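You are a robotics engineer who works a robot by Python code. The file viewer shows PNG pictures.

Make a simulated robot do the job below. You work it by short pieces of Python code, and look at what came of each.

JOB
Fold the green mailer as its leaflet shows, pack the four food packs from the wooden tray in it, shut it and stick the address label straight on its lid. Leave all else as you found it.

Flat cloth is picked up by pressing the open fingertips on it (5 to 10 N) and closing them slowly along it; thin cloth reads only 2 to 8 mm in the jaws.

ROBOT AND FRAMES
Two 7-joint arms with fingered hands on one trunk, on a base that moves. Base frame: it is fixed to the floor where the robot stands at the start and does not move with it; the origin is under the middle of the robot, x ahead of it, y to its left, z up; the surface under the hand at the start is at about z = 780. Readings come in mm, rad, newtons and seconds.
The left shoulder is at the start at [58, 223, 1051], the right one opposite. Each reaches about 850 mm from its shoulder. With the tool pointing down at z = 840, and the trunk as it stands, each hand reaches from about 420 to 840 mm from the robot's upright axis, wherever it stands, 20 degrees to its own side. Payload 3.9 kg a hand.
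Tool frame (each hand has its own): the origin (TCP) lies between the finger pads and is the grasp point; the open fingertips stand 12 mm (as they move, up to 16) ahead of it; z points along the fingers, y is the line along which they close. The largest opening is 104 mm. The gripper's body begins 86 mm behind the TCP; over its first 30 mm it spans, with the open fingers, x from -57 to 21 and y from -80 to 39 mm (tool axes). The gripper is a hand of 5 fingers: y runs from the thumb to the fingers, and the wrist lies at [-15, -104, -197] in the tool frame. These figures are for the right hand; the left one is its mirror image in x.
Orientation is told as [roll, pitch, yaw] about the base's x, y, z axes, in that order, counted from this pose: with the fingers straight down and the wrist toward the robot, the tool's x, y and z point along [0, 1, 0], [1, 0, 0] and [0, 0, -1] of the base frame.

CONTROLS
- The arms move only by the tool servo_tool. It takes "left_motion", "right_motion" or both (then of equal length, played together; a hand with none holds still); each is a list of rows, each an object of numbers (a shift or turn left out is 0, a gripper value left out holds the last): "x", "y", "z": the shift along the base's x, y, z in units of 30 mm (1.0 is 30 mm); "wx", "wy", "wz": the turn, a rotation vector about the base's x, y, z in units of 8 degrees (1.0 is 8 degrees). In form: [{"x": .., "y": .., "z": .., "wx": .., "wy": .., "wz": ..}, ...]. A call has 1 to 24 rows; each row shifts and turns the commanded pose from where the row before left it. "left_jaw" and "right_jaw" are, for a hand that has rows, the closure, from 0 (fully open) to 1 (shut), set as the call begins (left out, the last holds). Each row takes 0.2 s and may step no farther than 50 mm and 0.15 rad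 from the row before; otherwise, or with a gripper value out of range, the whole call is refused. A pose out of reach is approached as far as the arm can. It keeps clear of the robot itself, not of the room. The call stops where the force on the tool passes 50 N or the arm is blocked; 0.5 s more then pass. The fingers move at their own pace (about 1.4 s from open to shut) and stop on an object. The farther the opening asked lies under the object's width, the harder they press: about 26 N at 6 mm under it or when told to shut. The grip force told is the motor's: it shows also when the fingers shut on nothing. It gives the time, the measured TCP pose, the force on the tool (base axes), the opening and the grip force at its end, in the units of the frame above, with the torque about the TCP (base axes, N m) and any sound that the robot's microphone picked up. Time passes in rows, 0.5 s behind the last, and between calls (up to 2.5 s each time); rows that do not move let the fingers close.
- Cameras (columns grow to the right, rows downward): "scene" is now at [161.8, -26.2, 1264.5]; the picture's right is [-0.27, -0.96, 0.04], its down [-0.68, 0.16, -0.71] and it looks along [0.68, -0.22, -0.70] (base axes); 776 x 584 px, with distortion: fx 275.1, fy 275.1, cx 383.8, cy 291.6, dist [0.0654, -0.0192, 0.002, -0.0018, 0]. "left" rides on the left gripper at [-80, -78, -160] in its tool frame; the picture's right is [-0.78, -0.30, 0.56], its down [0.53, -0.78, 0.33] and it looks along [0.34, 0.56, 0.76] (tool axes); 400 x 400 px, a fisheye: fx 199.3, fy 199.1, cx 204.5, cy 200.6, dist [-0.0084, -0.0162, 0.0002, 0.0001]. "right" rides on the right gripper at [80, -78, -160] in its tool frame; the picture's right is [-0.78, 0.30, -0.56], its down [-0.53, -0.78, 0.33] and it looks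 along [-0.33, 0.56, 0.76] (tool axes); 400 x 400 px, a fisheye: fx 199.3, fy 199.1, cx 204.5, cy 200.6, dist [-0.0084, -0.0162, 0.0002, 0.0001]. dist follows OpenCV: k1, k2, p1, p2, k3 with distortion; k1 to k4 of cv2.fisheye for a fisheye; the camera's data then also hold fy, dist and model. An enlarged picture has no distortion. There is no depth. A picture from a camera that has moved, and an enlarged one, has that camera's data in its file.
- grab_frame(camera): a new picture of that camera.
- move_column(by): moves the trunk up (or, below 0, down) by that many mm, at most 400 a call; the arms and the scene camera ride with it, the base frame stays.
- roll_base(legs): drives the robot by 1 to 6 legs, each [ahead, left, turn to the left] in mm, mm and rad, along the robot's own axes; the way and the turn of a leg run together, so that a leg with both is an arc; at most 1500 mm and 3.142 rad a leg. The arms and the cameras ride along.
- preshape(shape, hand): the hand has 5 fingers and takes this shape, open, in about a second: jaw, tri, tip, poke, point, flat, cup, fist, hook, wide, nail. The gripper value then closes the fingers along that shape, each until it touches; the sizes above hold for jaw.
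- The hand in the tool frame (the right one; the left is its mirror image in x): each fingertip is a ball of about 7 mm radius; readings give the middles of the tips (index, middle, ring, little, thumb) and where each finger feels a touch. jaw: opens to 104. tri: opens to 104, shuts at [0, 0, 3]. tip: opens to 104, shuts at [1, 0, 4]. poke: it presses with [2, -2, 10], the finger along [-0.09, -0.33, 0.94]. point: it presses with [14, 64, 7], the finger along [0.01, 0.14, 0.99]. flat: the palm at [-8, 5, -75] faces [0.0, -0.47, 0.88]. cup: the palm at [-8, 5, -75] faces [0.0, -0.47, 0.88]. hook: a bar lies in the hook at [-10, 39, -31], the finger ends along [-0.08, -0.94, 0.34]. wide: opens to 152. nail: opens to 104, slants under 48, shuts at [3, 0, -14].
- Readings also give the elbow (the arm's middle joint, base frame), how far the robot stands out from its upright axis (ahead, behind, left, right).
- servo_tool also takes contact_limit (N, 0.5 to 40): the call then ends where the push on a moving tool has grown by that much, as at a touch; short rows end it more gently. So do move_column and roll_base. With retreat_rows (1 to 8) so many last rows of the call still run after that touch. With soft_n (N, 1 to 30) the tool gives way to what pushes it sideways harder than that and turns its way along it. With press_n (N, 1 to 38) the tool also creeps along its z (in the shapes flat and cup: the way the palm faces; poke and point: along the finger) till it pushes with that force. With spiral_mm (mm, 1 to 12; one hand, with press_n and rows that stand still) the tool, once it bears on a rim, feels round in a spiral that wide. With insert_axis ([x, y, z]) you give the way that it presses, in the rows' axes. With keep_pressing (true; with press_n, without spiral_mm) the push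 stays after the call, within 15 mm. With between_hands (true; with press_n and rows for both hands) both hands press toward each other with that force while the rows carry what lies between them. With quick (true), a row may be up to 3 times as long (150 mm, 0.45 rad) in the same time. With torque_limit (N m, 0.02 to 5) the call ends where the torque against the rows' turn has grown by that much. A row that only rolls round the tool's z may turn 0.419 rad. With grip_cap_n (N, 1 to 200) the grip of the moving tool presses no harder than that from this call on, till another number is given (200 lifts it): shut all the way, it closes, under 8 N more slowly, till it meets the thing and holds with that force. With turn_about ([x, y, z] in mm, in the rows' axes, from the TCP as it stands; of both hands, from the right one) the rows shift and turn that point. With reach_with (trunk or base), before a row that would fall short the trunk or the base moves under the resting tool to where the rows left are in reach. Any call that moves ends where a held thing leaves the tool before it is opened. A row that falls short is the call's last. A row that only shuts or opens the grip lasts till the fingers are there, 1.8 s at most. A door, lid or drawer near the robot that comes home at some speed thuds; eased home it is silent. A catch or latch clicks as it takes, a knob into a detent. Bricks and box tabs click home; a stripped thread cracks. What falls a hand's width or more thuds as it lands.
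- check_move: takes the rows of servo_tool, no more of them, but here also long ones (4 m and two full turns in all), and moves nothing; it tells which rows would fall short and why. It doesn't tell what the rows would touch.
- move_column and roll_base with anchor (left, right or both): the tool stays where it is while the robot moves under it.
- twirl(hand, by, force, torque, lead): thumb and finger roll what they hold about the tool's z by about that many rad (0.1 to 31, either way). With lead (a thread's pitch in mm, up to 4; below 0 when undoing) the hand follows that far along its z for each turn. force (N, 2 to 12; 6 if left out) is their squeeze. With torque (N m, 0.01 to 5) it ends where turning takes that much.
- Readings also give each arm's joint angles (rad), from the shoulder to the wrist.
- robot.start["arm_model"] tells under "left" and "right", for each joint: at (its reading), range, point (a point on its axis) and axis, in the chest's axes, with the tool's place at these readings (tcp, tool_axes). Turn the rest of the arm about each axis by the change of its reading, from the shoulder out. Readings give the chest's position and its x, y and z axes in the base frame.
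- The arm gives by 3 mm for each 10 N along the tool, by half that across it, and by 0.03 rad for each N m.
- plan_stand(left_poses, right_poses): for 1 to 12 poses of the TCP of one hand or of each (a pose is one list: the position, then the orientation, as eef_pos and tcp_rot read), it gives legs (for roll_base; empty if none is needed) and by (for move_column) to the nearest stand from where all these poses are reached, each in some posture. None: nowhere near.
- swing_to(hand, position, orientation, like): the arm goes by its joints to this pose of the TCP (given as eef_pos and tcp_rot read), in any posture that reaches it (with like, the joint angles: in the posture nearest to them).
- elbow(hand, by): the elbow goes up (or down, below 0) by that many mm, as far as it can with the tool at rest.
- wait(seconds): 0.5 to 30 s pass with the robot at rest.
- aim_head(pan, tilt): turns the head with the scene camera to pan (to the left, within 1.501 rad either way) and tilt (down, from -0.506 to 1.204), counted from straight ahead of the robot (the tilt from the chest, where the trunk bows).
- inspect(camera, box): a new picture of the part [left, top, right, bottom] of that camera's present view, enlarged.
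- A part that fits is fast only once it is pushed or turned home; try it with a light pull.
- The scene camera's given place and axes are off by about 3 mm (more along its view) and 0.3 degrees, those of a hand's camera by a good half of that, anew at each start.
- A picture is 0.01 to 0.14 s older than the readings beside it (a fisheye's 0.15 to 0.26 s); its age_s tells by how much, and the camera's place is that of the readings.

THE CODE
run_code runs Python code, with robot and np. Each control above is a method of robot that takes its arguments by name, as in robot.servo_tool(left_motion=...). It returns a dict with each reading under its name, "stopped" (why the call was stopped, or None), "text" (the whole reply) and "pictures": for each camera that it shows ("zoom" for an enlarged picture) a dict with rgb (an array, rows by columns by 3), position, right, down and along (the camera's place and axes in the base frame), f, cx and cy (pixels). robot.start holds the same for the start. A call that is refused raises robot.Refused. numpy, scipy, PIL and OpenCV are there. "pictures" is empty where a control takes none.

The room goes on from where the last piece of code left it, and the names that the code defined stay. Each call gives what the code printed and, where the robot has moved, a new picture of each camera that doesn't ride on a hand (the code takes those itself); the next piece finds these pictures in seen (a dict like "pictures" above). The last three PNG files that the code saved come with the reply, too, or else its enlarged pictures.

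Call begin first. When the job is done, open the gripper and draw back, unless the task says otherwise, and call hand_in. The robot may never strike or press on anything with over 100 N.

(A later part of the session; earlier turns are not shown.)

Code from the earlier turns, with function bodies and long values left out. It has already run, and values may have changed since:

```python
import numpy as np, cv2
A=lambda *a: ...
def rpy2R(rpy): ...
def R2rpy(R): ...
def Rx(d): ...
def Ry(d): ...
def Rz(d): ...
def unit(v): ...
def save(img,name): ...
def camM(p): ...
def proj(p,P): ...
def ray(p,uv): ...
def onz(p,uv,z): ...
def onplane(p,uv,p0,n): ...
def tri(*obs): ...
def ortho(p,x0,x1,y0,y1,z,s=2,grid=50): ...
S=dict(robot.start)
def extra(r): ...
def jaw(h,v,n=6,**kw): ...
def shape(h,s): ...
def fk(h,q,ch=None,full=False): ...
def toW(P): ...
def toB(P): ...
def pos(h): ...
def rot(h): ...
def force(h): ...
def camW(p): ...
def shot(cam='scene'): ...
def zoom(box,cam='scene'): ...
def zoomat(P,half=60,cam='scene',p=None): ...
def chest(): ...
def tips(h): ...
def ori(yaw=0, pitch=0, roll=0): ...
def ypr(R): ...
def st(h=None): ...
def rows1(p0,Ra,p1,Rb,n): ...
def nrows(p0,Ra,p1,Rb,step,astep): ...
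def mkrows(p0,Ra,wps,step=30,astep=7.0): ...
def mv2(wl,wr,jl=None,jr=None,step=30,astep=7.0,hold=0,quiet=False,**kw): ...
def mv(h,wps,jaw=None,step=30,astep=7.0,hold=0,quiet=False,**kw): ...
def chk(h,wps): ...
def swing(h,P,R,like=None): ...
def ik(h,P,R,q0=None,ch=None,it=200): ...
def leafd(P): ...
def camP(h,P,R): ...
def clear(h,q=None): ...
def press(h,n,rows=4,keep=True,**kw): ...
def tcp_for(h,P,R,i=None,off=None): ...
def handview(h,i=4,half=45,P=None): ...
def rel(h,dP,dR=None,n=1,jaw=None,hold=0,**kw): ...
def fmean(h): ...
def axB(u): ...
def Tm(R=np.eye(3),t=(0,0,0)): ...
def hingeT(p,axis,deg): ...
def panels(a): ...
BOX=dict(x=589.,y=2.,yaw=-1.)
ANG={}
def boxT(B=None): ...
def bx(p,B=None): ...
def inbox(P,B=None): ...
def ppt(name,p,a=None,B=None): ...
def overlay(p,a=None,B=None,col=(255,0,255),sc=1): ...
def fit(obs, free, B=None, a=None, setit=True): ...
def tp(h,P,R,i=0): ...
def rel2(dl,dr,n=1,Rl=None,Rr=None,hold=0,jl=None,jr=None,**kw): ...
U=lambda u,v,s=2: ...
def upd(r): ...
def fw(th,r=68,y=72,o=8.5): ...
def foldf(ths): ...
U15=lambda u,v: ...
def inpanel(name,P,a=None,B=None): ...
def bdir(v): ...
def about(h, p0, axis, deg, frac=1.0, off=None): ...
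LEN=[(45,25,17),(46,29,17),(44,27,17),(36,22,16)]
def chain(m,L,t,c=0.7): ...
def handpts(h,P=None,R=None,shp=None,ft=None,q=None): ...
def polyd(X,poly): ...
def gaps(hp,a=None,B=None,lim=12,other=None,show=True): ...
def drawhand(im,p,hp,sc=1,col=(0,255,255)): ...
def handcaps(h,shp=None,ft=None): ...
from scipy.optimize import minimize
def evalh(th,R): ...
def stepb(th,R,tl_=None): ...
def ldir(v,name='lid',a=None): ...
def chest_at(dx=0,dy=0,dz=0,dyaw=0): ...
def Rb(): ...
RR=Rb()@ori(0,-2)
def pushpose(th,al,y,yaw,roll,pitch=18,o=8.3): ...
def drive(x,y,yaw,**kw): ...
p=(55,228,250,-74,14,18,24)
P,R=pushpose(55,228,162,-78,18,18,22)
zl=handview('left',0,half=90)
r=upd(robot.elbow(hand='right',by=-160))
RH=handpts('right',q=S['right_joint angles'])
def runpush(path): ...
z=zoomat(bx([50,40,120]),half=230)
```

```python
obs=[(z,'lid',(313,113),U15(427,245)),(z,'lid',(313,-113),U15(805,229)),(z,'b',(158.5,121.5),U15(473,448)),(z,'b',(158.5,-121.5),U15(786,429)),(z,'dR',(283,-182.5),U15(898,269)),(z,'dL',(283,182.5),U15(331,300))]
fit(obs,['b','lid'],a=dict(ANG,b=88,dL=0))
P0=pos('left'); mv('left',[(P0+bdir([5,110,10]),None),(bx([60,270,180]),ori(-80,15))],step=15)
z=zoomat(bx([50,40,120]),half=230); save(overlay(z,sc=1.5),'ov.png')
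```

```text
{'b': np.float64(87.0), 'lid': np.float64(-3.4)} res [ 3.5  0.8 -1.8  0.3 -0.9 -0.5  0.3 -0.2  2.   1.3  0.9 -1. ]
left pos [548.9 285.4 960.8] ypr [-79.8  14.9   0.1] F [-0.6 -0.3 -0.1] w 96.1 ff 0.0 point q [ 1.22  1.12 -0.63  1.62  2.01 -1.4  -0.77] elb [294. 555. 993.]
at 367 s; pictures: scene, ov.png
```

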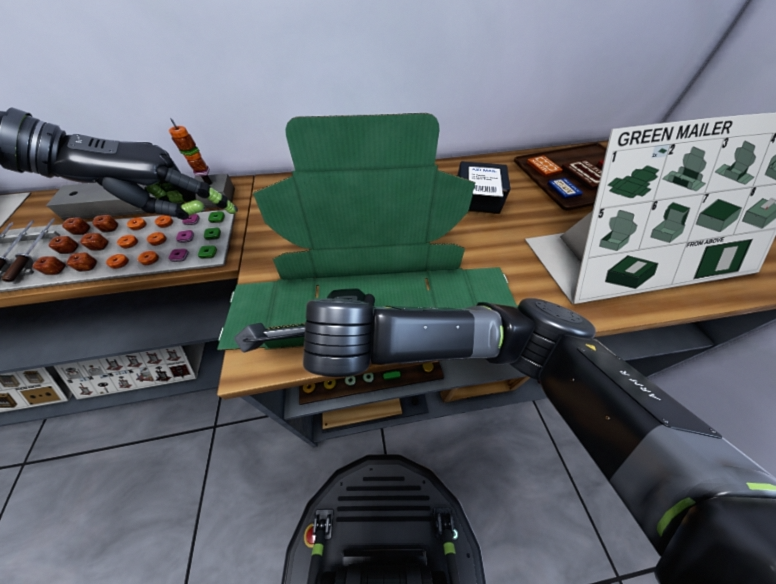

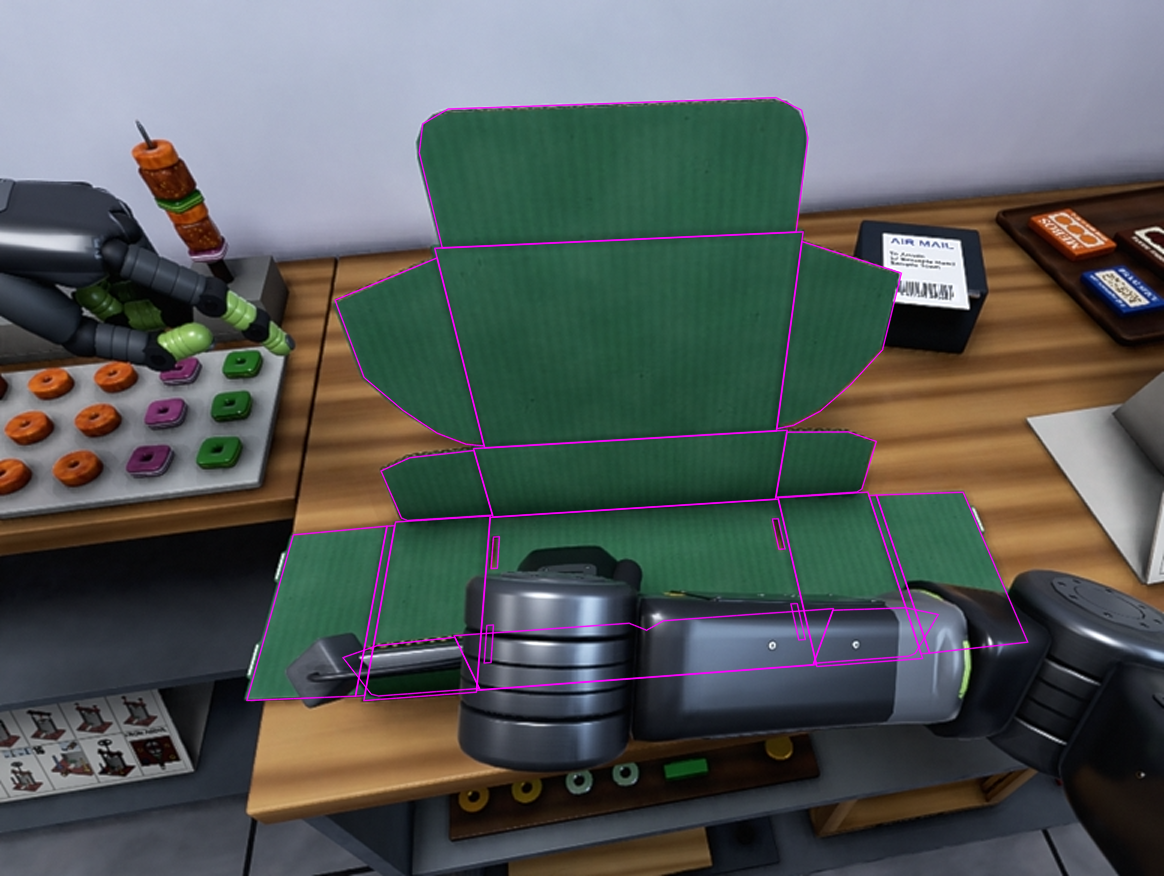

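```python
rel('right',A(0,0,8),n=2); mv('right',[(bx([-70,55,115]),RR)],step=15)
mv2([(A(480,330,1000),ori(-60,10))],[(bx([-60,-30,150]),ori(30))])
drive(-55,55,-5.4)
shape('left','poke'); upd(robot.wait(seconds=1.0)); print(S['left_fingertips']); st()
z=zoomat(bx([20,0,120]),half=230); save(overlay(z,sc=1.5),'ov.png')
```

```text
right pos [398.8  82.8 892.6] ypr [-5.7 -3.  -0.1] F [-0.9 -0.6  0.2] w 56.7 ff 0.2 jaw q [ 1.73  0.12 -1.42  2.06  1.05 -1.84  1.74] elb [ 339. -223. 1052.]
left pos [ 480.1  331.  1001.3] ypr [-60.   10.   -0.3] F [0.8 0.8 0.6] w 96.1 ff 0.1 point q [ 1.18  1.51 -0.58  1.97  2.02 -1.23 -0.38] elb [ 193.  609. 1053.]
right pos [399.7  -2.5 931.4] ypr [30.2 -0.3  0. ] F [0.2 0.9 1.2] w 56.7 ff 0.1 jaw q [ 1.73  0.6  -1.3   2.23  1.23 -1.4   0.93] elb [ 267. -360. 1059.]
base None [-59.1  52.8   0. ] -5.4
[[-2.0, 0.5, 2.8], [9.4, -4.0, -47.3], [25.0, -7.3, -55.4], [37.0, -7.8, -61.4], [-6.3, -2.7, -40.7]]
left pos [ 395.6  341.2 1001.3] ypr [-55.1   9.7  -0.2] F [-0.1  0.9 -0.3] w 0.0 ff 0.0 poke q [ 1.18  1.5  -0.58  1.97  2.02 -1.23 -0.38] elb [  90.  593. 1048.]
right pos [344.6   3.  931.1] ypr [35.1 -0.2  0. ] F [-0.4  0.8 -0.2] w 56.7 ff 0.1 jaw q [ 1.73  0.59 -1.3   2.22  1.23 -1.4   0.93] elb [ 244. -363. 1061.]
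at 377 s; pictures: scene, ov.png
```

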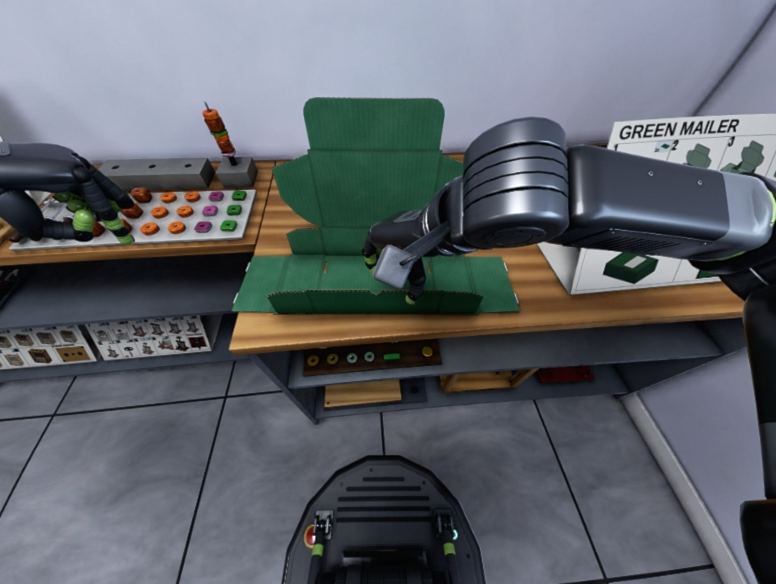

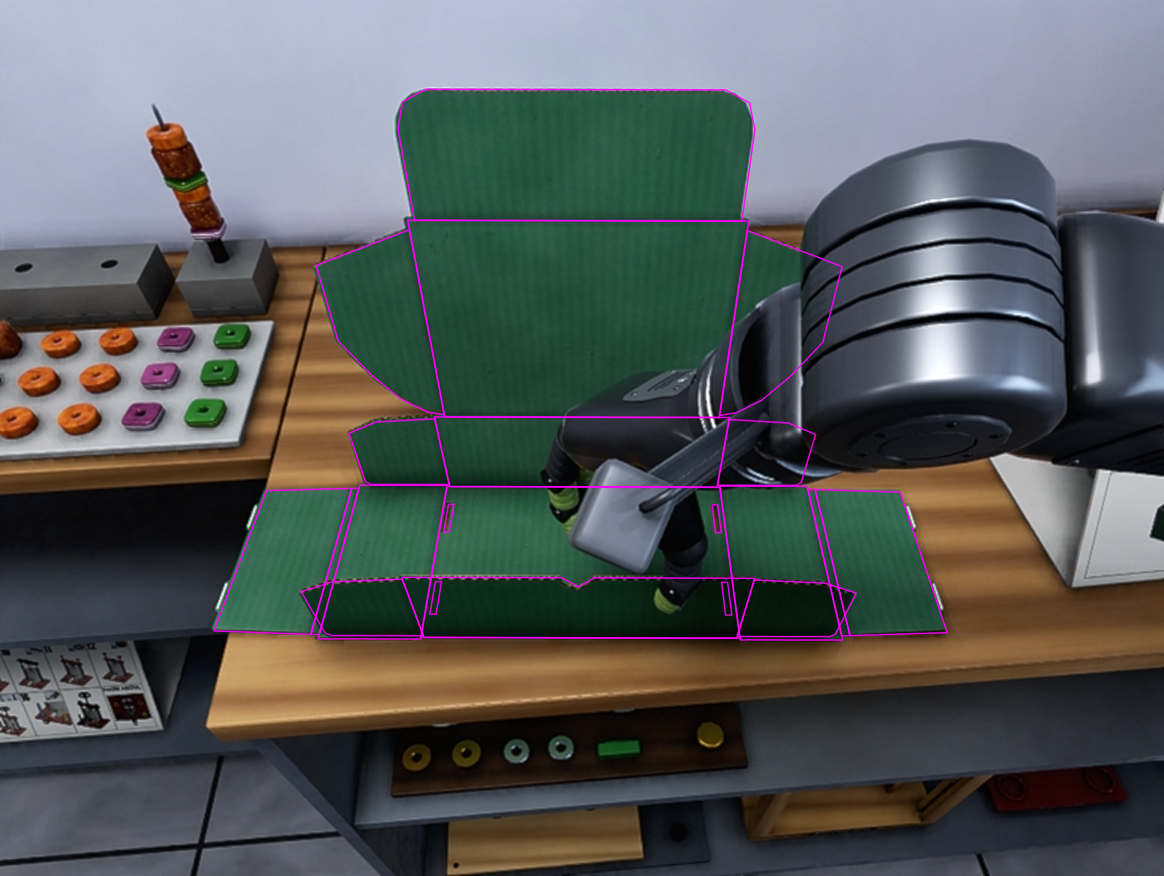

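```python
def hold(h,pb,yaw,n=20,j=0.3,pitch=0):
    R=Rb()@ori(yaw,pitch)
    mv(h,[(bx([pb[0],pb[1],125]),R)],jaw=j,hold=2,quiet=True)
    print('hold gaps',gaps(handpts(h,bx([pb[0],pb[1],13]),R),lim=10))
    mv(h,[(bx([pb[0],pb[1],28]),R)],step=12,contact_limit=4,quiet=True)
    rel(h,A(0,0,-22),n=8,contact_limit=4); press(h,n); print(S[h+'_touch'])
hold('right',(-10,-45),65)
RH=handpts('right',q=S['right_joint angles'])
def earpose(h,name,th,yaw,pitch,roll=0,r=58,hz=50,o=8.3):
    s=1 if name[-1]=='L' else -1; sx=-1 if name[1]=='f' else 1
    a=dict(ANG); a[name]=th; R=Rb()@ori(yaw,pitch,roll)
    return ppt(name,(sx*(80+hz),s*(121.5+r),-o),a)-R@np.array(S[h+'_fingertips'][0]),R,a
def chkear(h,name,path,other):
    q=None
    for p in path:
        P,R,a=earpose(h,name,*p); q,e1,e2,pts=ik(h,P,R,q)
        print(p[0],gaps(handpts(h,P,R,q=q),a,lim=12,other=other),q.round(2),round(e1,1))
EF=[(0,-60,15,0,58,50,20),(30,-60,15),(60,-60,15),(90,-60,15),(110,-60,15),(128,-60,15)]
chkear('left','efL',EF,RH)
ANG['efL']=90
EB=[(0,-95,42,0,66,42,16),(15,-92,42,0,66,42),(30,-85,38,0,64,44),(50,-75,32,0,60,46),(70,-65,26),(90,-55,22),(110,-48,20),(128,-45,20)]
chkear('left','ebL',EB,RH); ANG['efL']=0
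```

```text
hold gaps middleD-floor:0.3, indexD-floor:0.5, thumbD-floor:1.8, middleD-table:3.0, indexD-table:3.2, thumbD-table:4.5, ringD-floor:5.3, ringD-table:8.0
STOPPED stopped in row 8 (right hand): the force on the tool changed by as much as was asked; the commanded pose now lies on the row's line, as far along as the tool got
right pos [450.1 -21.1 795. ] ypr [59.3  0.3 -0.6] F [-1.1 -0.3 19.1] w 72.6 ff 0.0 jaw q [ 1.42  0.6  -1.36  1.74  1.34 -0.99 -0.03] elb [ 232. -363.  973.]
[None, [-7.8, 41.8, 11.5], None, None, [2.3, -50.9, 11.3]]
0 indexM-efL:5.4, indexD-efL:7.2, middleM-efL:8.3, middleP-efL:9.1, indexP-efL:9.8 [ 0.91  1.3  -0.84  2.17  1.66 -0.76 -0.38] 0.0
30 indexM-efL:-8.8, indexD-efL:-8.1, indexP-efL:6.3, middleM-efL:10.9 [ 0.97  1.16 -0.84  2.03  1.65 -0.84 -0.42] 0.0
60 indexM-efL:-7.6, indexD-efL:-7.1, indexP-efL:9.0 [ 1.02  1.06 -0.87  1.95  1.59 -0.89 -0.38] 0.0
90 indexM-efL:-8.7, indexD-efL:-8.0, indexP-efL:11.6 [ 1.07  0.97 -0.9   1.93  1.51 -0.91 -0.31] 0.0
110 indexM-efL:-7.0, indexD-efL:-6.3, thumbP-efL:8.1, thumbD-efL:8.5 [ 1.08  0.92 -0.92  1.94  1.45 -0.91 -0.24] 0.0
128 indexM-efL:-4.4, indexD-efL:-3.7, thumbP-efL:1.0, thumbD-efL:2.3 [ 1.09  0.9  -0.94  1.97  1.38 -0.91 -0.17] 0.0
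0 indexM-ebL:5.5, indexD-ebL:6.5 [ 1.36  0.36 -0.5   0.28  1.92 -1.83 -1.75] 17.1
15 indexM-ebL:-2.3, indexD-ebL:-1.6, indexP-ebL:9.3 [ 1.21  0.45 -0.45  0.59  1.98 -1.75 -1.6 ] 0.0
30 indexM-ebL:-3.0, indexD-ebL:-2.3, indexP-ebL:9.3, thumbP-ebL:12.0 [ 1.01  0.56 -0.41  1.02  1.97 -1.53 -1.37] 0.0
50 indexM-ebL:-4.3, indexD-ebL:-3.6, indexP-ebL:7.5, thumbP-ebL:11.3 [ 0.88  0.66 -0.41  1.39  1.86 -1.27 -1.1 ] 0.0
70 indexM-ebL:-6.1, indexD-ebL:-5.1, indexP-ebL:8.7 [ 0.84  0.74 -0.48  1.64  1.66 -1.09 -0.76] 0.0
90 indexM-ebL:-7.6, indexD-ebL:-6.5, indexP-ebL:8.1, middleM-ebL:11.3, middleP-ebL:12.0 [ 0.85  0.77 -0.56  1.81  1.38 -0.99 -0.38] 0.0
110 indexM-ebL:-8.8, indexD-ebL:-7.5, thumbP-efL:2.2, thumbD-efL:3.9, indexP-ebL:8.5, middleM-ebL:9.6, middleP-ebL:11.5 [ 0.87  0.74 -0.62  1.89  1.15 -0.99 -0.1 ] 0.2
128 indexM-ebL:-8.7, indexD-ebL:-7.8, thumbP-efL:7.9, middleM-ebL:8.4, indexP-ebL:9.6, ringP-ebL:10.0, ringM-ebL:10.8 [ 0.89  0.69 -0.65  1.9   1.03 -1.01  0.  ] 0.0
at 387 s; pictures: scene
```

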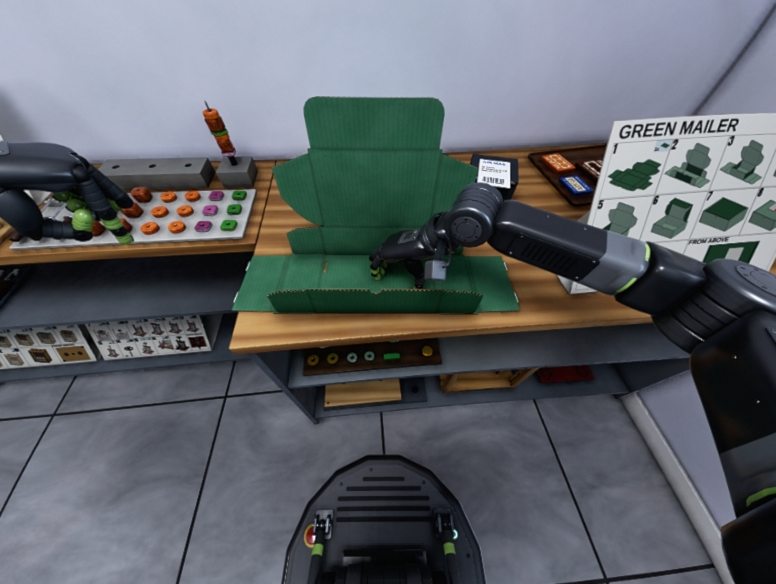

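```python
LEN[0]=(43,23.5,16)
def runear(h,name,path):
    for p in path:
        P,R,a=earpose(h,name,*p); r=mv(h,[(P,R)],step=7,astep=4,hold=2,quiet=True)
        print(p[0],inbox(tips(h)[0]),fmean(h),S[h+'_touch'])
        if r['stopped']: break
EF=[(0,-60,22,0,58,50,10),(20,-60,22),(40,-60,22),(60,-60,22),(80,-60,22),(100,-60,20),(114,-62,18),(126,-66,18)]
P,R,a=earpose('left','efL',0,-60,22,0,58,50,25)
mv('left',[(P+A(0,0,70),R),(P,R)],step=20)
runear('left','efL',EF)
z0=zoomat(bx([-20,80,40]),half=110); save(overlay(z0,dict(ANG,efL=126),sc=1.5),'ov0.png')
runear('left','efL',[(105,-60,20),(88,-60,22),(70,-60,22)])
mv('left',[(pos('left')+A(0,40,60),None),(bx([-20,270,150]),ori(-75,25))],step=20)
z=zoomat(bx([-20,80,40]),half=110); save(overlay(z,dict(ANG,efL=90),sc=1.5),'ov.png')
```

```text
left pos [380.9 213.1 835.4] ypr [-65.1  21.9   0.1] F [-1.3 -0.8 -0.3] w 0.0 ff 0.1 poke q [ 0.78  1.38 -0.8   2.18  1.84 -0.57 -0.59] elb [106. 581. 997.]
0 [-90.61 181.61  48.09] [0.32 0.25 0.16] None
20 [-66.98 177.82  51.41] [-0.75  0.82 -0.09] [[2.7, 5.6, 7.5], None, None, None, None]
40 [-55.47 174.92  52.77] [-6.36  3.33  3.79] [[3.0, -4.5, 7.4], None, None, None, None]
60 [-36.51 162.82  51.02] [-7.98 10.69  6.33] [[1.6, -6.1, 6.6], None, None, None, None]
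80 [-13.29 129.15  47.36] [-5.2   7.26  3.46] [[4.0, 8.4, 10.4], None, None, None, None]
100 [-22.26 120.16  48.64] [-3.23  4.33  0.7 ] [[2.9, 4.1, 9.8], None, None, None, None]
114 [-24.78 106.77  50.94] [-4.84  4.3   0.69] [[3.6, 3.6, 10.2], None, None, None, None]
126 [-28.05  94.38  49.24] [-4.91  4.76  2.09] [[2.8, 2.7, 10.7], [12.6, 13.3, -24.0], None, None, None]
105 [-20.87 106.79  49.43] [-5.55 -0.21  0.82] [[3.2, 7.1, 11.5], None, None, None, None]
88 [-23.24 139.09  47.3 ] [-0.08  0.06  0.24] None
70 [-26.9  148.91  51.05] [ 0.23 -0.04  0.62] None
left pos [468.7 292.1 930.8] ypr [-75.   24.8  -0.2] F [-0.5 -0.5  0.6] w 0.0 ff 0.0 poke q [ 1.05  1.18 -0.64  1.63  2.2  -1.19 -0.96] elb [163. 558. 982.]
at 409 s; pictures: scene, ov0.png, ov.png
```

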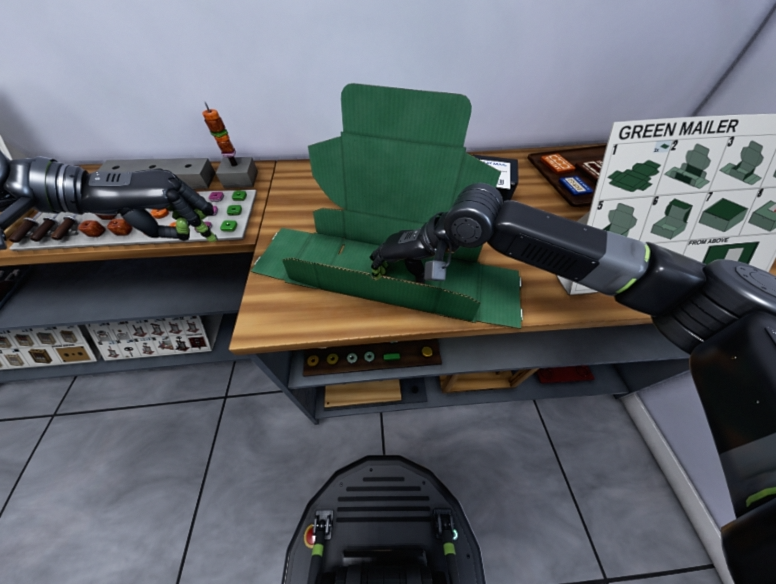

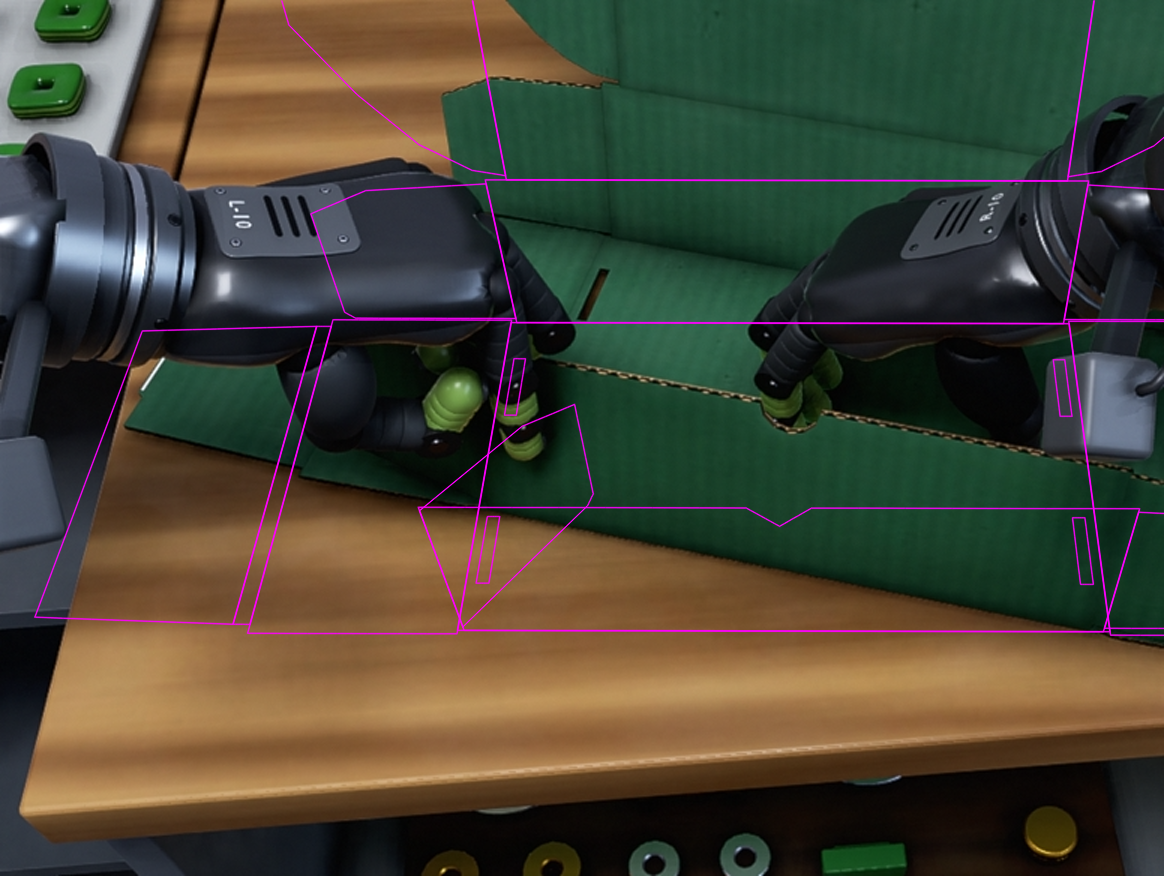

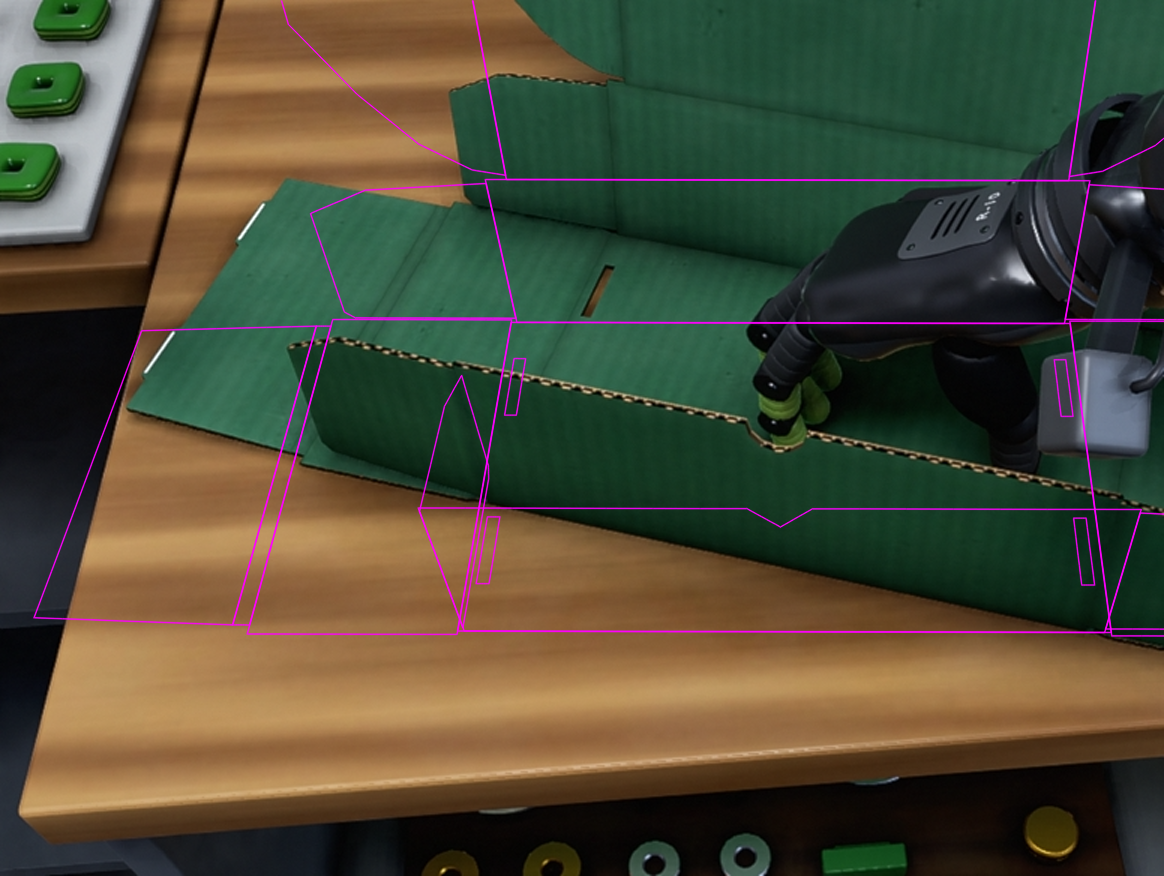

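```python
z2=zoomat(bx([30,0,120]),half=230); save(cv2.resize(z2['rgb'],None,fx=2,fy=2,interpolation=cv2.INTER_CUBIC),'ov.png')
obs=[(z,'iL',(-74.5,286.5),U15(129,409)),(z,'iL',(74.5,286.5),U15(287,179)),(z,'sL',(-81.5,203.5),U15(301,462)),(z,'f',(-158.5,121.5),U15(455,364)),(z,'efL',(-141,196.5),U15(289,347)),(z,'b',(158.5,121.5),U15(607,81)),(z,'f',(-158.5,11),U15(745,421)),(z,'ebL',(141,196.5),U15(450,92))]
fit(obs,['x','y','yaw','f','b','efL'],B=dict(BOX,yaw=-20,x=490))
save(overlay(z2,sc=2),'ov.png')
```

```text
{'x': np.float64(491.9), 'y': np.float64(2.2), 'yaw': np.float64(-19.7), 'f': np.float64(92.4), 'b': np.float64(82.8), 'efL': np.float64(5.5)} res [ 0.2  1.3  1.9  1.   0.6  0.1 -1.1 -0.7 -1.2 -1.  -0.5  0.2  1.   0.4 -0.7 -1.4]
at 409 s; pictures: ov.png
```

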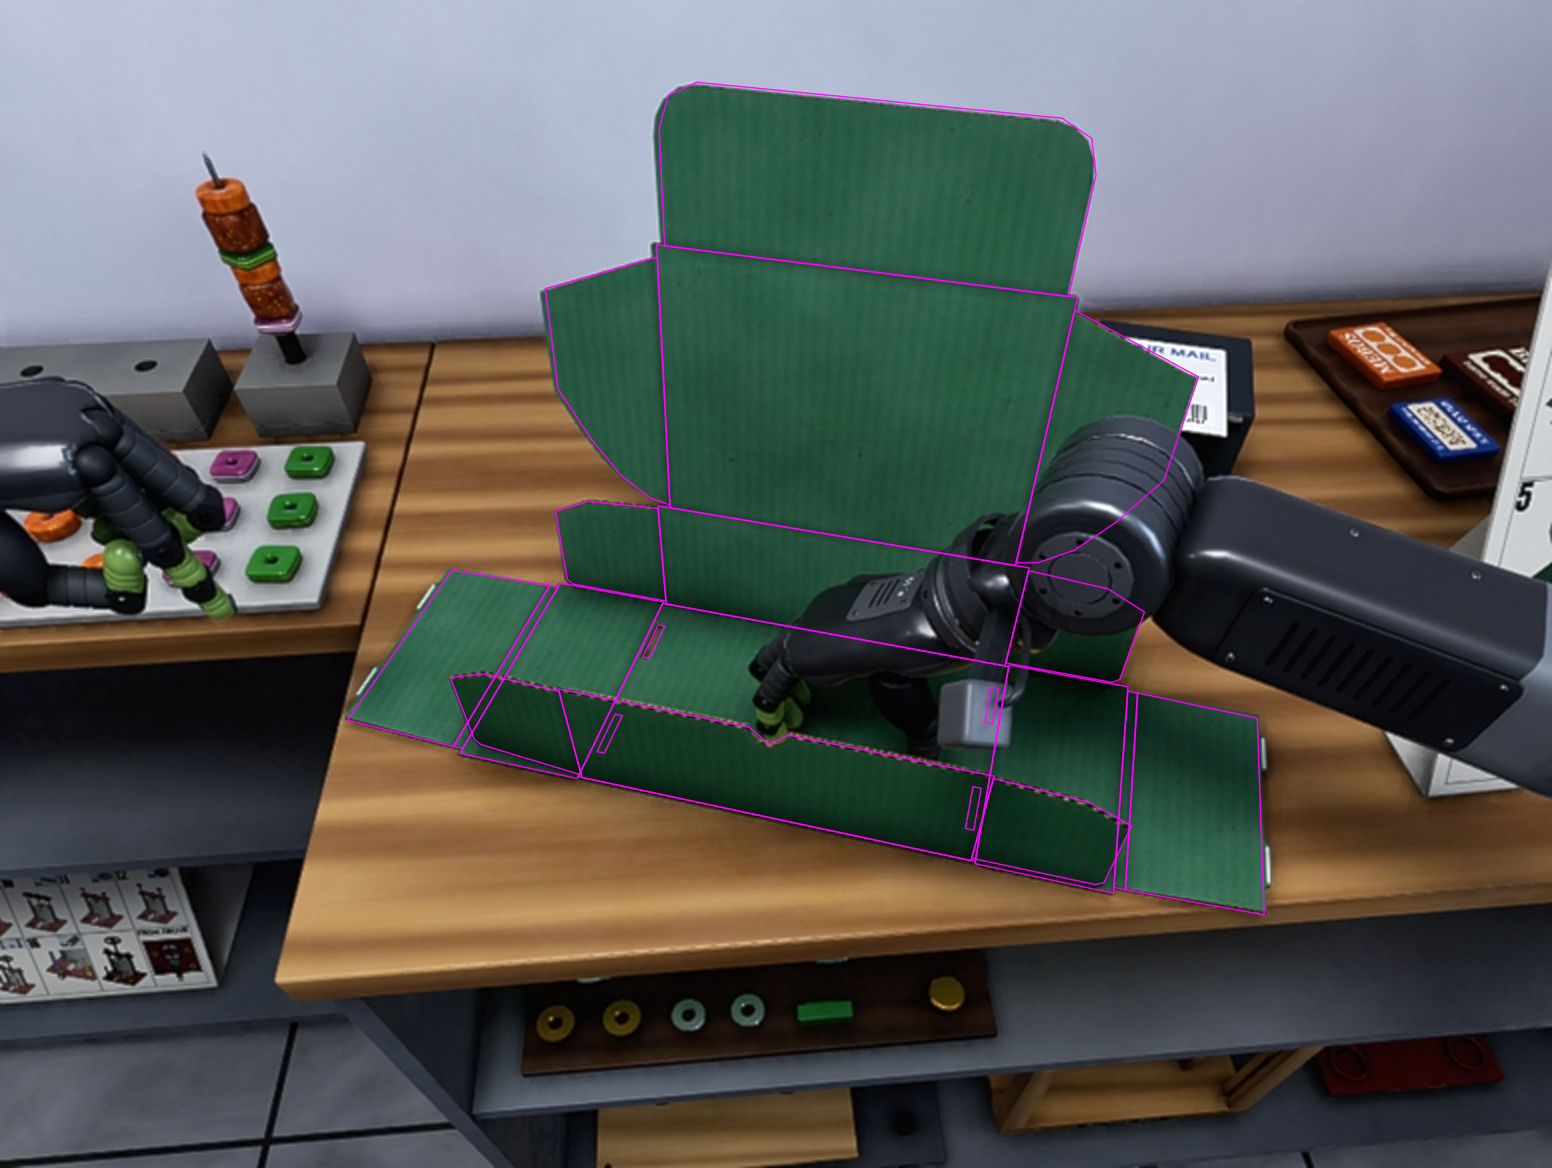

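```python
rel('right',A(0,0,8),n=2); P=pos('right'); mv('right',[(P+A(0,0,120),None)],step=15,quiet=True)
mv2([(A(400,340,1000),ori(-55,10))],[(A(370,-60,960),ori(35))],quiet=True)
drive(12,165,-19.7)
shape('left','point'); upd(robot.wait(seconds=1.0)); print(S['left_fingertips']); st()
z=zoomat(bx([20,0,120]),half=240); save(overlay(z,sc=1.5),'ov.png')
hold('right',(-5,-35),65,n=24)
RH=handpts('right',q=S['right_joint angles'])
def optori(h,tipW,a,nom,other=None,skip=('indexD',),ti=0,shp=None,ft=None,want=9,wn=0.02,q0=None,B=None,ignore=()):
    Nn,X0,Rr0=handpts(h,A(0,0,0),np.eye(3),shp,ft); t=np.array((S[h+'_fingertips'] if ft is None else ft)[ti])
    def pose(v):
        R=Rb()@ori(*v); return tipW-R@t,R
    def cost(v):
        P,R=pose(v); g=gaps((Nn,P+X0@R.T,Rr0),a,B,lim=25,show=False,other=other); c=0
        for (n,p),d in g.items():
            if n in skip or (n,p) in ignore: continue
            w=20 if n in('cam','bracket','wrist','flange') else (2 if n[:-1]==skip[0][:-1] else want)
            c+=max(0,w-d)**2
        return c+wn*np.sum((v-np.array(nom))**2)
    s=minimize(cost,nom,method='Nelder-Mead',options=dict(initial_simplex=np.array(nom)+np.vstack([np.zeros(3),np.eye(3)*10]),maxfev=70,xatol=1,fatol=0.3))
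    P,R=pose(s.x); q,e1,e2,pts=ik(h,P,R,q0)
    return P,R,s.x,q,e1,gaps(handpts(h,P,R,shp,ft,q=q),a,B,lim=9,other=other)
def planear(h,name,spec,other,r=64,hz=11):
    s=1 if name[-1]=='L' else -1; sx=-1 if name[1]=='f' else 1; out=[]; q=None
    for th,nom,o in spec:
        a=dict(ANG); a[name]=th
        P,R,v,q,e,g=optori(h,ppt(name,(sx*(80+hz),s*(121.5+r),-o),a),a,nom,other,q0=q)
        print(th,v.round(),g,q.round(2),round(e,1)); out.append((th,P,R))
    return out
PB=planear('left','ebL',[(0,(-95,12,0),22),(0,(-95,12,0),8.3),(20,(-93,12,0),8.3),(40,(-88,12,0),8.3),(60,(-82,10,0),8.3),(80,(-75,8,0),8.3),(100,(-65,8,0),8.3),(114,(-58,8,0),8.3),(127,(-52,8,0),8.3)],RH,hz=22)
```

```text
base None [ 11.7 171.5   0. ] -20.1
[[-14.4, 62.0, 0.1], [8.3, -7.1, -58.1], [23.7, -8.7, -63.1], [37.1, -9.8, -67.3], [-17.4, 30.9, -27.3]]
left pos [ 525.7  328.9 1001.1] ypr [-69.8  10.3   0.1] F [ 0.2 -0.9  0.3] w 0.0 ff 0.0 point q [ 1.18  1.49 -0.58  1.97  2.01 -1.23 -0.38] elb [ 292.  655. 1050.]
right pos [396.7 -49.8 959.7] ypr [20.7 -0.5  0.1] F [-0.1  0.3 -0.1] w 73.0 ff 0.1 jaw q [ 1.75  0.77 -1.21  2.16  1.38 -1.38  0.7 ] elb [ 151. -347. 1064.]
hold gaps indexD-floor:0.4, middleD-floor:0.8, thumbD-floor:1.9, indexD-table:3.1, middleD-table:3.5, thumbD-table:4.6, ringD-floor:5.3, ringD-table:8.0
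STOPPED stopped in row 8 (right hand): the force on the tool changed by as much as was asked; the commanded pose now lies on the row's line, as far along as the tool got
right pos [475.9 -27.9 794.2] ypr [45.6  0.5 -0.2] F [-2.5 -0.4 22.8] w 71.3 ff 0.1 jaw q [ 1.4   0.61 -1.34  1.78  1.32 -1.01 -0.02] elb [ 182. -315.  969.]
[[9.4, 48.6, 11.0], [-8.4, 43.4, 11.5], None, None, [3.1, -49.3, 11.4]]
0 [-95.  12.   0.]  [ 1.55  0.32 -1.11  0.13  1.97 -1.7  -1.86] 1.4
0 [-96.  13.  -3.] indexD-ebL:0.1, indexM-ebL:1.8 [ 1.55  0.32 -1.21  0.13  2.06 -1.75 -1.85] 1.1
20 [-93.  12.   0.] fore-tuck:-43.4, fore-lid:-28.6, indexD-ebL:0.1, indexM-ebL:3.9 [ 1.68 -0.37 -1.42  0.06  2.11 -1.98 -2.95] 368.4
40 [-88.  12.   0.] fore-lid:-37.9, indexD-ebL:0.1, fore-tuck:2.8, indexM-ebL:6.2 [ 1.56 -0.37 -1.51  0.06  2.29 -1.98 -2.97] 373.2
60 [-82.  10.   0.] fore-lid:-40.0, fore-other:-20.5, fore-b:-3.8, indexD-ebL:0.1, indexM-ebL:7.7 [ 1.46 -0.37 -1.55  0.06  2.43 -1.98 -2.97] 373.9
80 [-75.   8.   0.] fore-lid:-42.0, fore-other:-34.4, fore-b:-23.6, indexD-ebL:0.1, indexM-ebL:8.5 [ 1.43 -0.37 -1.55  0.06  2.55 -1.98 -2.97] 369.3
100 [-65.   8.   0.] fore-lid:-39.6, fore-other:-16.5, indexD-ebL:0.1, fore-b:1.3 [ 1.47 -0.37 -1.52  0.06  2.65 -1.98 -2.87] 353.6
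114 [-58.   8.   0.] fore-lid:-38.6, fore-other:-5.5, indexD-ebL:0.1 [ 1.49 -0.37 -1.51  0.06  2.68 -1.98 -2.78] 339.1
127 [-52.   8.   0.] fore-lid:-37.9, indexD-ebL:0.1 [ 1.53 -0.37 -1.49  0.06  2.7  -1.98 -2.72] 327.4
at 429 s; pictures: scene, ov.png
```

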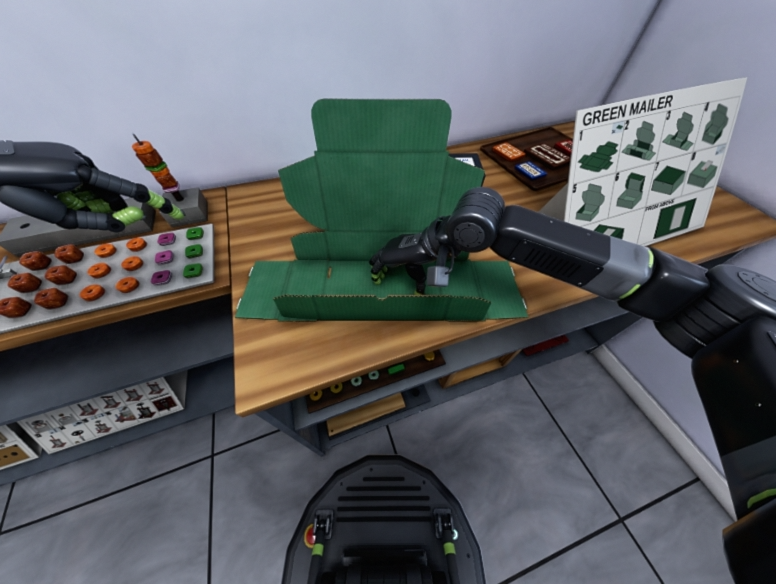

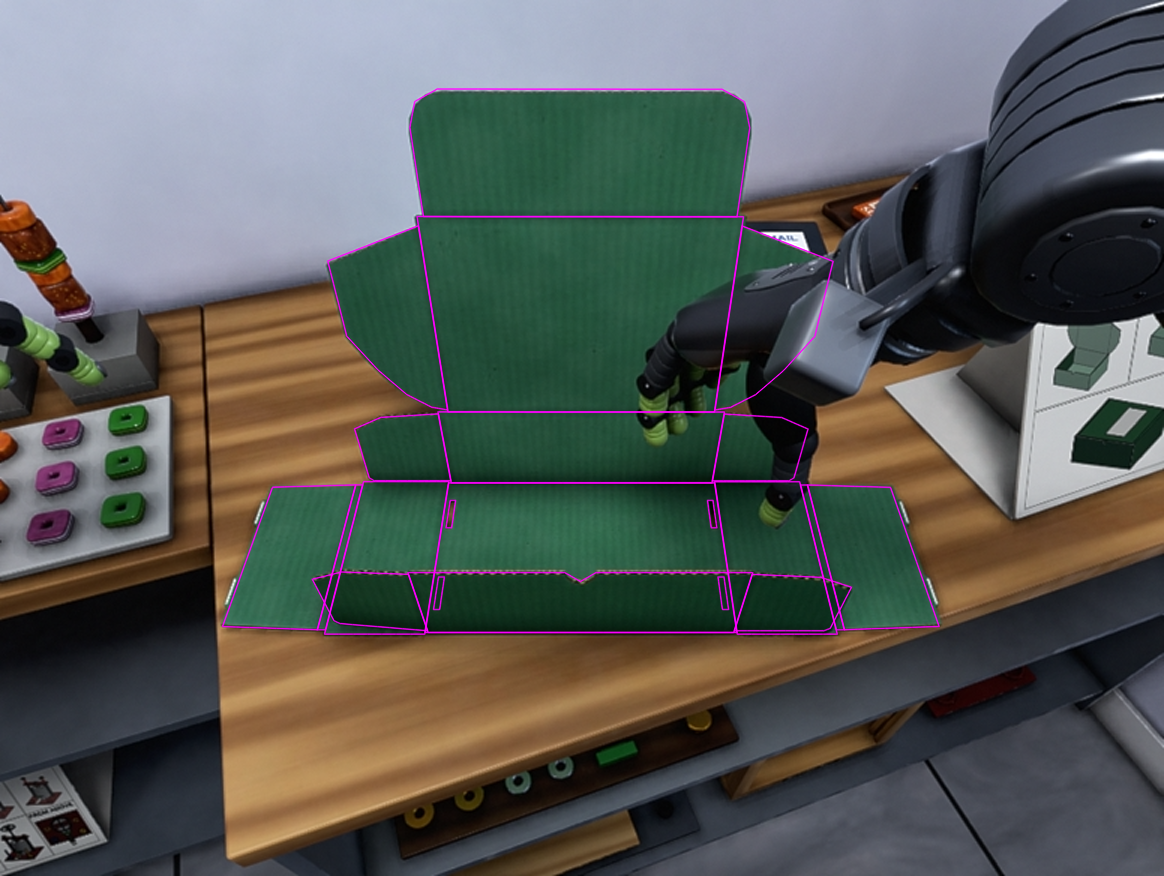

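```python
_ik=ik
def ik(h,P,R,q0=None,ch=None,it=120):
    q=np.array(S[h+'_joint angles'] if q0 is None else q0,float); q[3]=max(q[3],0.8)
    r=_ik(h,P,R,q,ch,it)
    if r[1]>5:
        r2=_ik(h,P,R,[1.3,0.7,-0.9,1.5,1.6,-1.2,-0.4],ch,it)
        if r2[1]<r[1]: r=r2
    return r
PB=planear('left','ebL',[(0,(-82,12,0),22),(0,(-82,12,0),8.3),(15,(-82,12,0),8.3),(30,(-82,12,0),8.3),(45,(-82,12,0),8.3),(60,(-80,10,0),8.3),(80,(-75,8,0),8.3),(100,(-65,8,0),8.3),(114,(-58,8,0),8.3),(127,(-52,8,0),8.3)],RH,hz=20,r=64)
```

```text
0 [-82.  12.   0.]  [ 1.27  0.61 -0.83  0.85  1.82 -1.46 -1.37] 0.2
0 [-87.  11.  -8.] indexD-ebL:0.1, indexM-ebL:1.4 [ 1.39  0.49 -0.89  0.56  1.82 -1.65 -1.46] 0.1
15 [-83.  13.  -1.] indexD-ebL:0.1, indexM-ebL:1.8 [ 1.2   0.7  -0.81  1.03  1.86 -1.45 -1.29] 0.0
30 [-82.  12.   0.] indexD-ebL:0.1, indexM-ebL:3.9 [ 1.15  0.76 -0.8   1.19  1.86 -1.39 -1.22] 0.0
45 [-82.  12.   0.] indexD-ebL:0.1, indexM-ebL:6.2 [ 1.12  0.8  -0.8   1.28  1.86 -1.36 -1.17] 0.0
60 [-80.  10.   0.] indexD-ebL:0.1, indexM-ebL:7.5 [ 1.1   0.84 -0.81  1.41  1.82 -1.31 -1.05] 0.0
80 [-75.   8.   0.] indexD-ebL:0.1, indexM-ebL:8.5 [ 1.08  0.88 -0.83  1.58  1.74 -1.21 -0.85] 0.0
100 [-65.   8.   0.] indexD-ebL:0.1 [ 1.04  0.93 -0.86  1.77  1.58 -1.06 -0.54] 0.0
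114 [-58.   8.   0.] indexD-ebL:0.1 [ 1.04  0.93 -0.9   1.87  1.42 -1.   -0.29] 0.1
127 [-52.   8.   0.] indexD-ebL:0.1 [ 1.04  0.91 -0.92  1.93  1.26 -0.99 -0.07] 0.0
at 429 s; pictures: none, as the robot has not moved
```

```python
def runplan(h,plan,fmax=4.5,step=7,ti=0,astep=4):
    for th,P,R in plan:
        r=mv(h,[(P,R)],step=step,astep=astep,hold=2,quiet=True); F=Rb().T@fmean(h)
        print(th,inbox(tips(h)[ti]).round(1),'F',F.round(1),S[h+'_touch'])
        if r['stopped'] or np.linalg.norm(F)>fmax: print('halted'); return False
    return True
P,R=PB[0][1:]
mv('left',[(P+bdir([0,50,90]),R),(P+bdir([0,35,0]),R),(P,R)],step=15,contact_limit=3); print(gaps(handpts('left'),lim=20))
ok=runplan('left',PB[1:])
z0=zoomat(bx([20,80,40]),half=110); save(overlay(z0,dict(ANG,ebL=127),sc=1.5),'ov0.png')
```

```text
left pos [683.1 200.3 785.4] ypr [-101.2   12.    -0.1] F [0.  0.4 0.6] w 0.0 ff 0.0 point q [ 1.26  0.6  -0.78  0.84  1.78 -1.48 -1.38] elb [439. 439. 943.]
indexD-table:11.2, indexM-ebL:16.0, indexD-ebL:16.7, indexP-ebL:19.7
0 [ 90.2 184.5  19. ] F [ 0.3 -0.1 -0.2] None
15 [ 74.2 185.1  21.1] F [ 0.5 -0.   0.1] [[-20.9, 60.3, -20.1], None, None, None, None]
30 [ 57.4 180.5  23.3] F [ 1.1  0.2 -0.1] [[-19.3, 67.6, -1.9], None, None, None, None]
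45 [ 43.6 175.3  22.8] F [0.8 0.5 0.3] [[-19.1, 67.1, -1.7], None, None, None, None]
60 [ 31.7 157.6  27.2] F [ 0.5  0.6 -0.2] [[-19.7, 70.6, 5.0], None, None, None, None]
80 [ 22.1 140.7  27. ] F [0.6 0.4 0.1] [[-19.1, 67.8, -1.0], None, None, None, None]
100 [ 20.  116.6  28.6] F [-0.1  0.5 -0.2] [[-19.1, 69.9, 4.2], None, None, None, None]
114 [ 21.9 102.4  26.7] F [-0.6  0.9  0.1] [[-18.9, 68.8, 5.0], None, None, None, None]
127 [27.6 90.3 28. ] F [-0.3  1.2  0.1] [[-10.1, 68.0, 4.8], None, None, None, None]
at 458 s; pictures: scene, ov0.png
```

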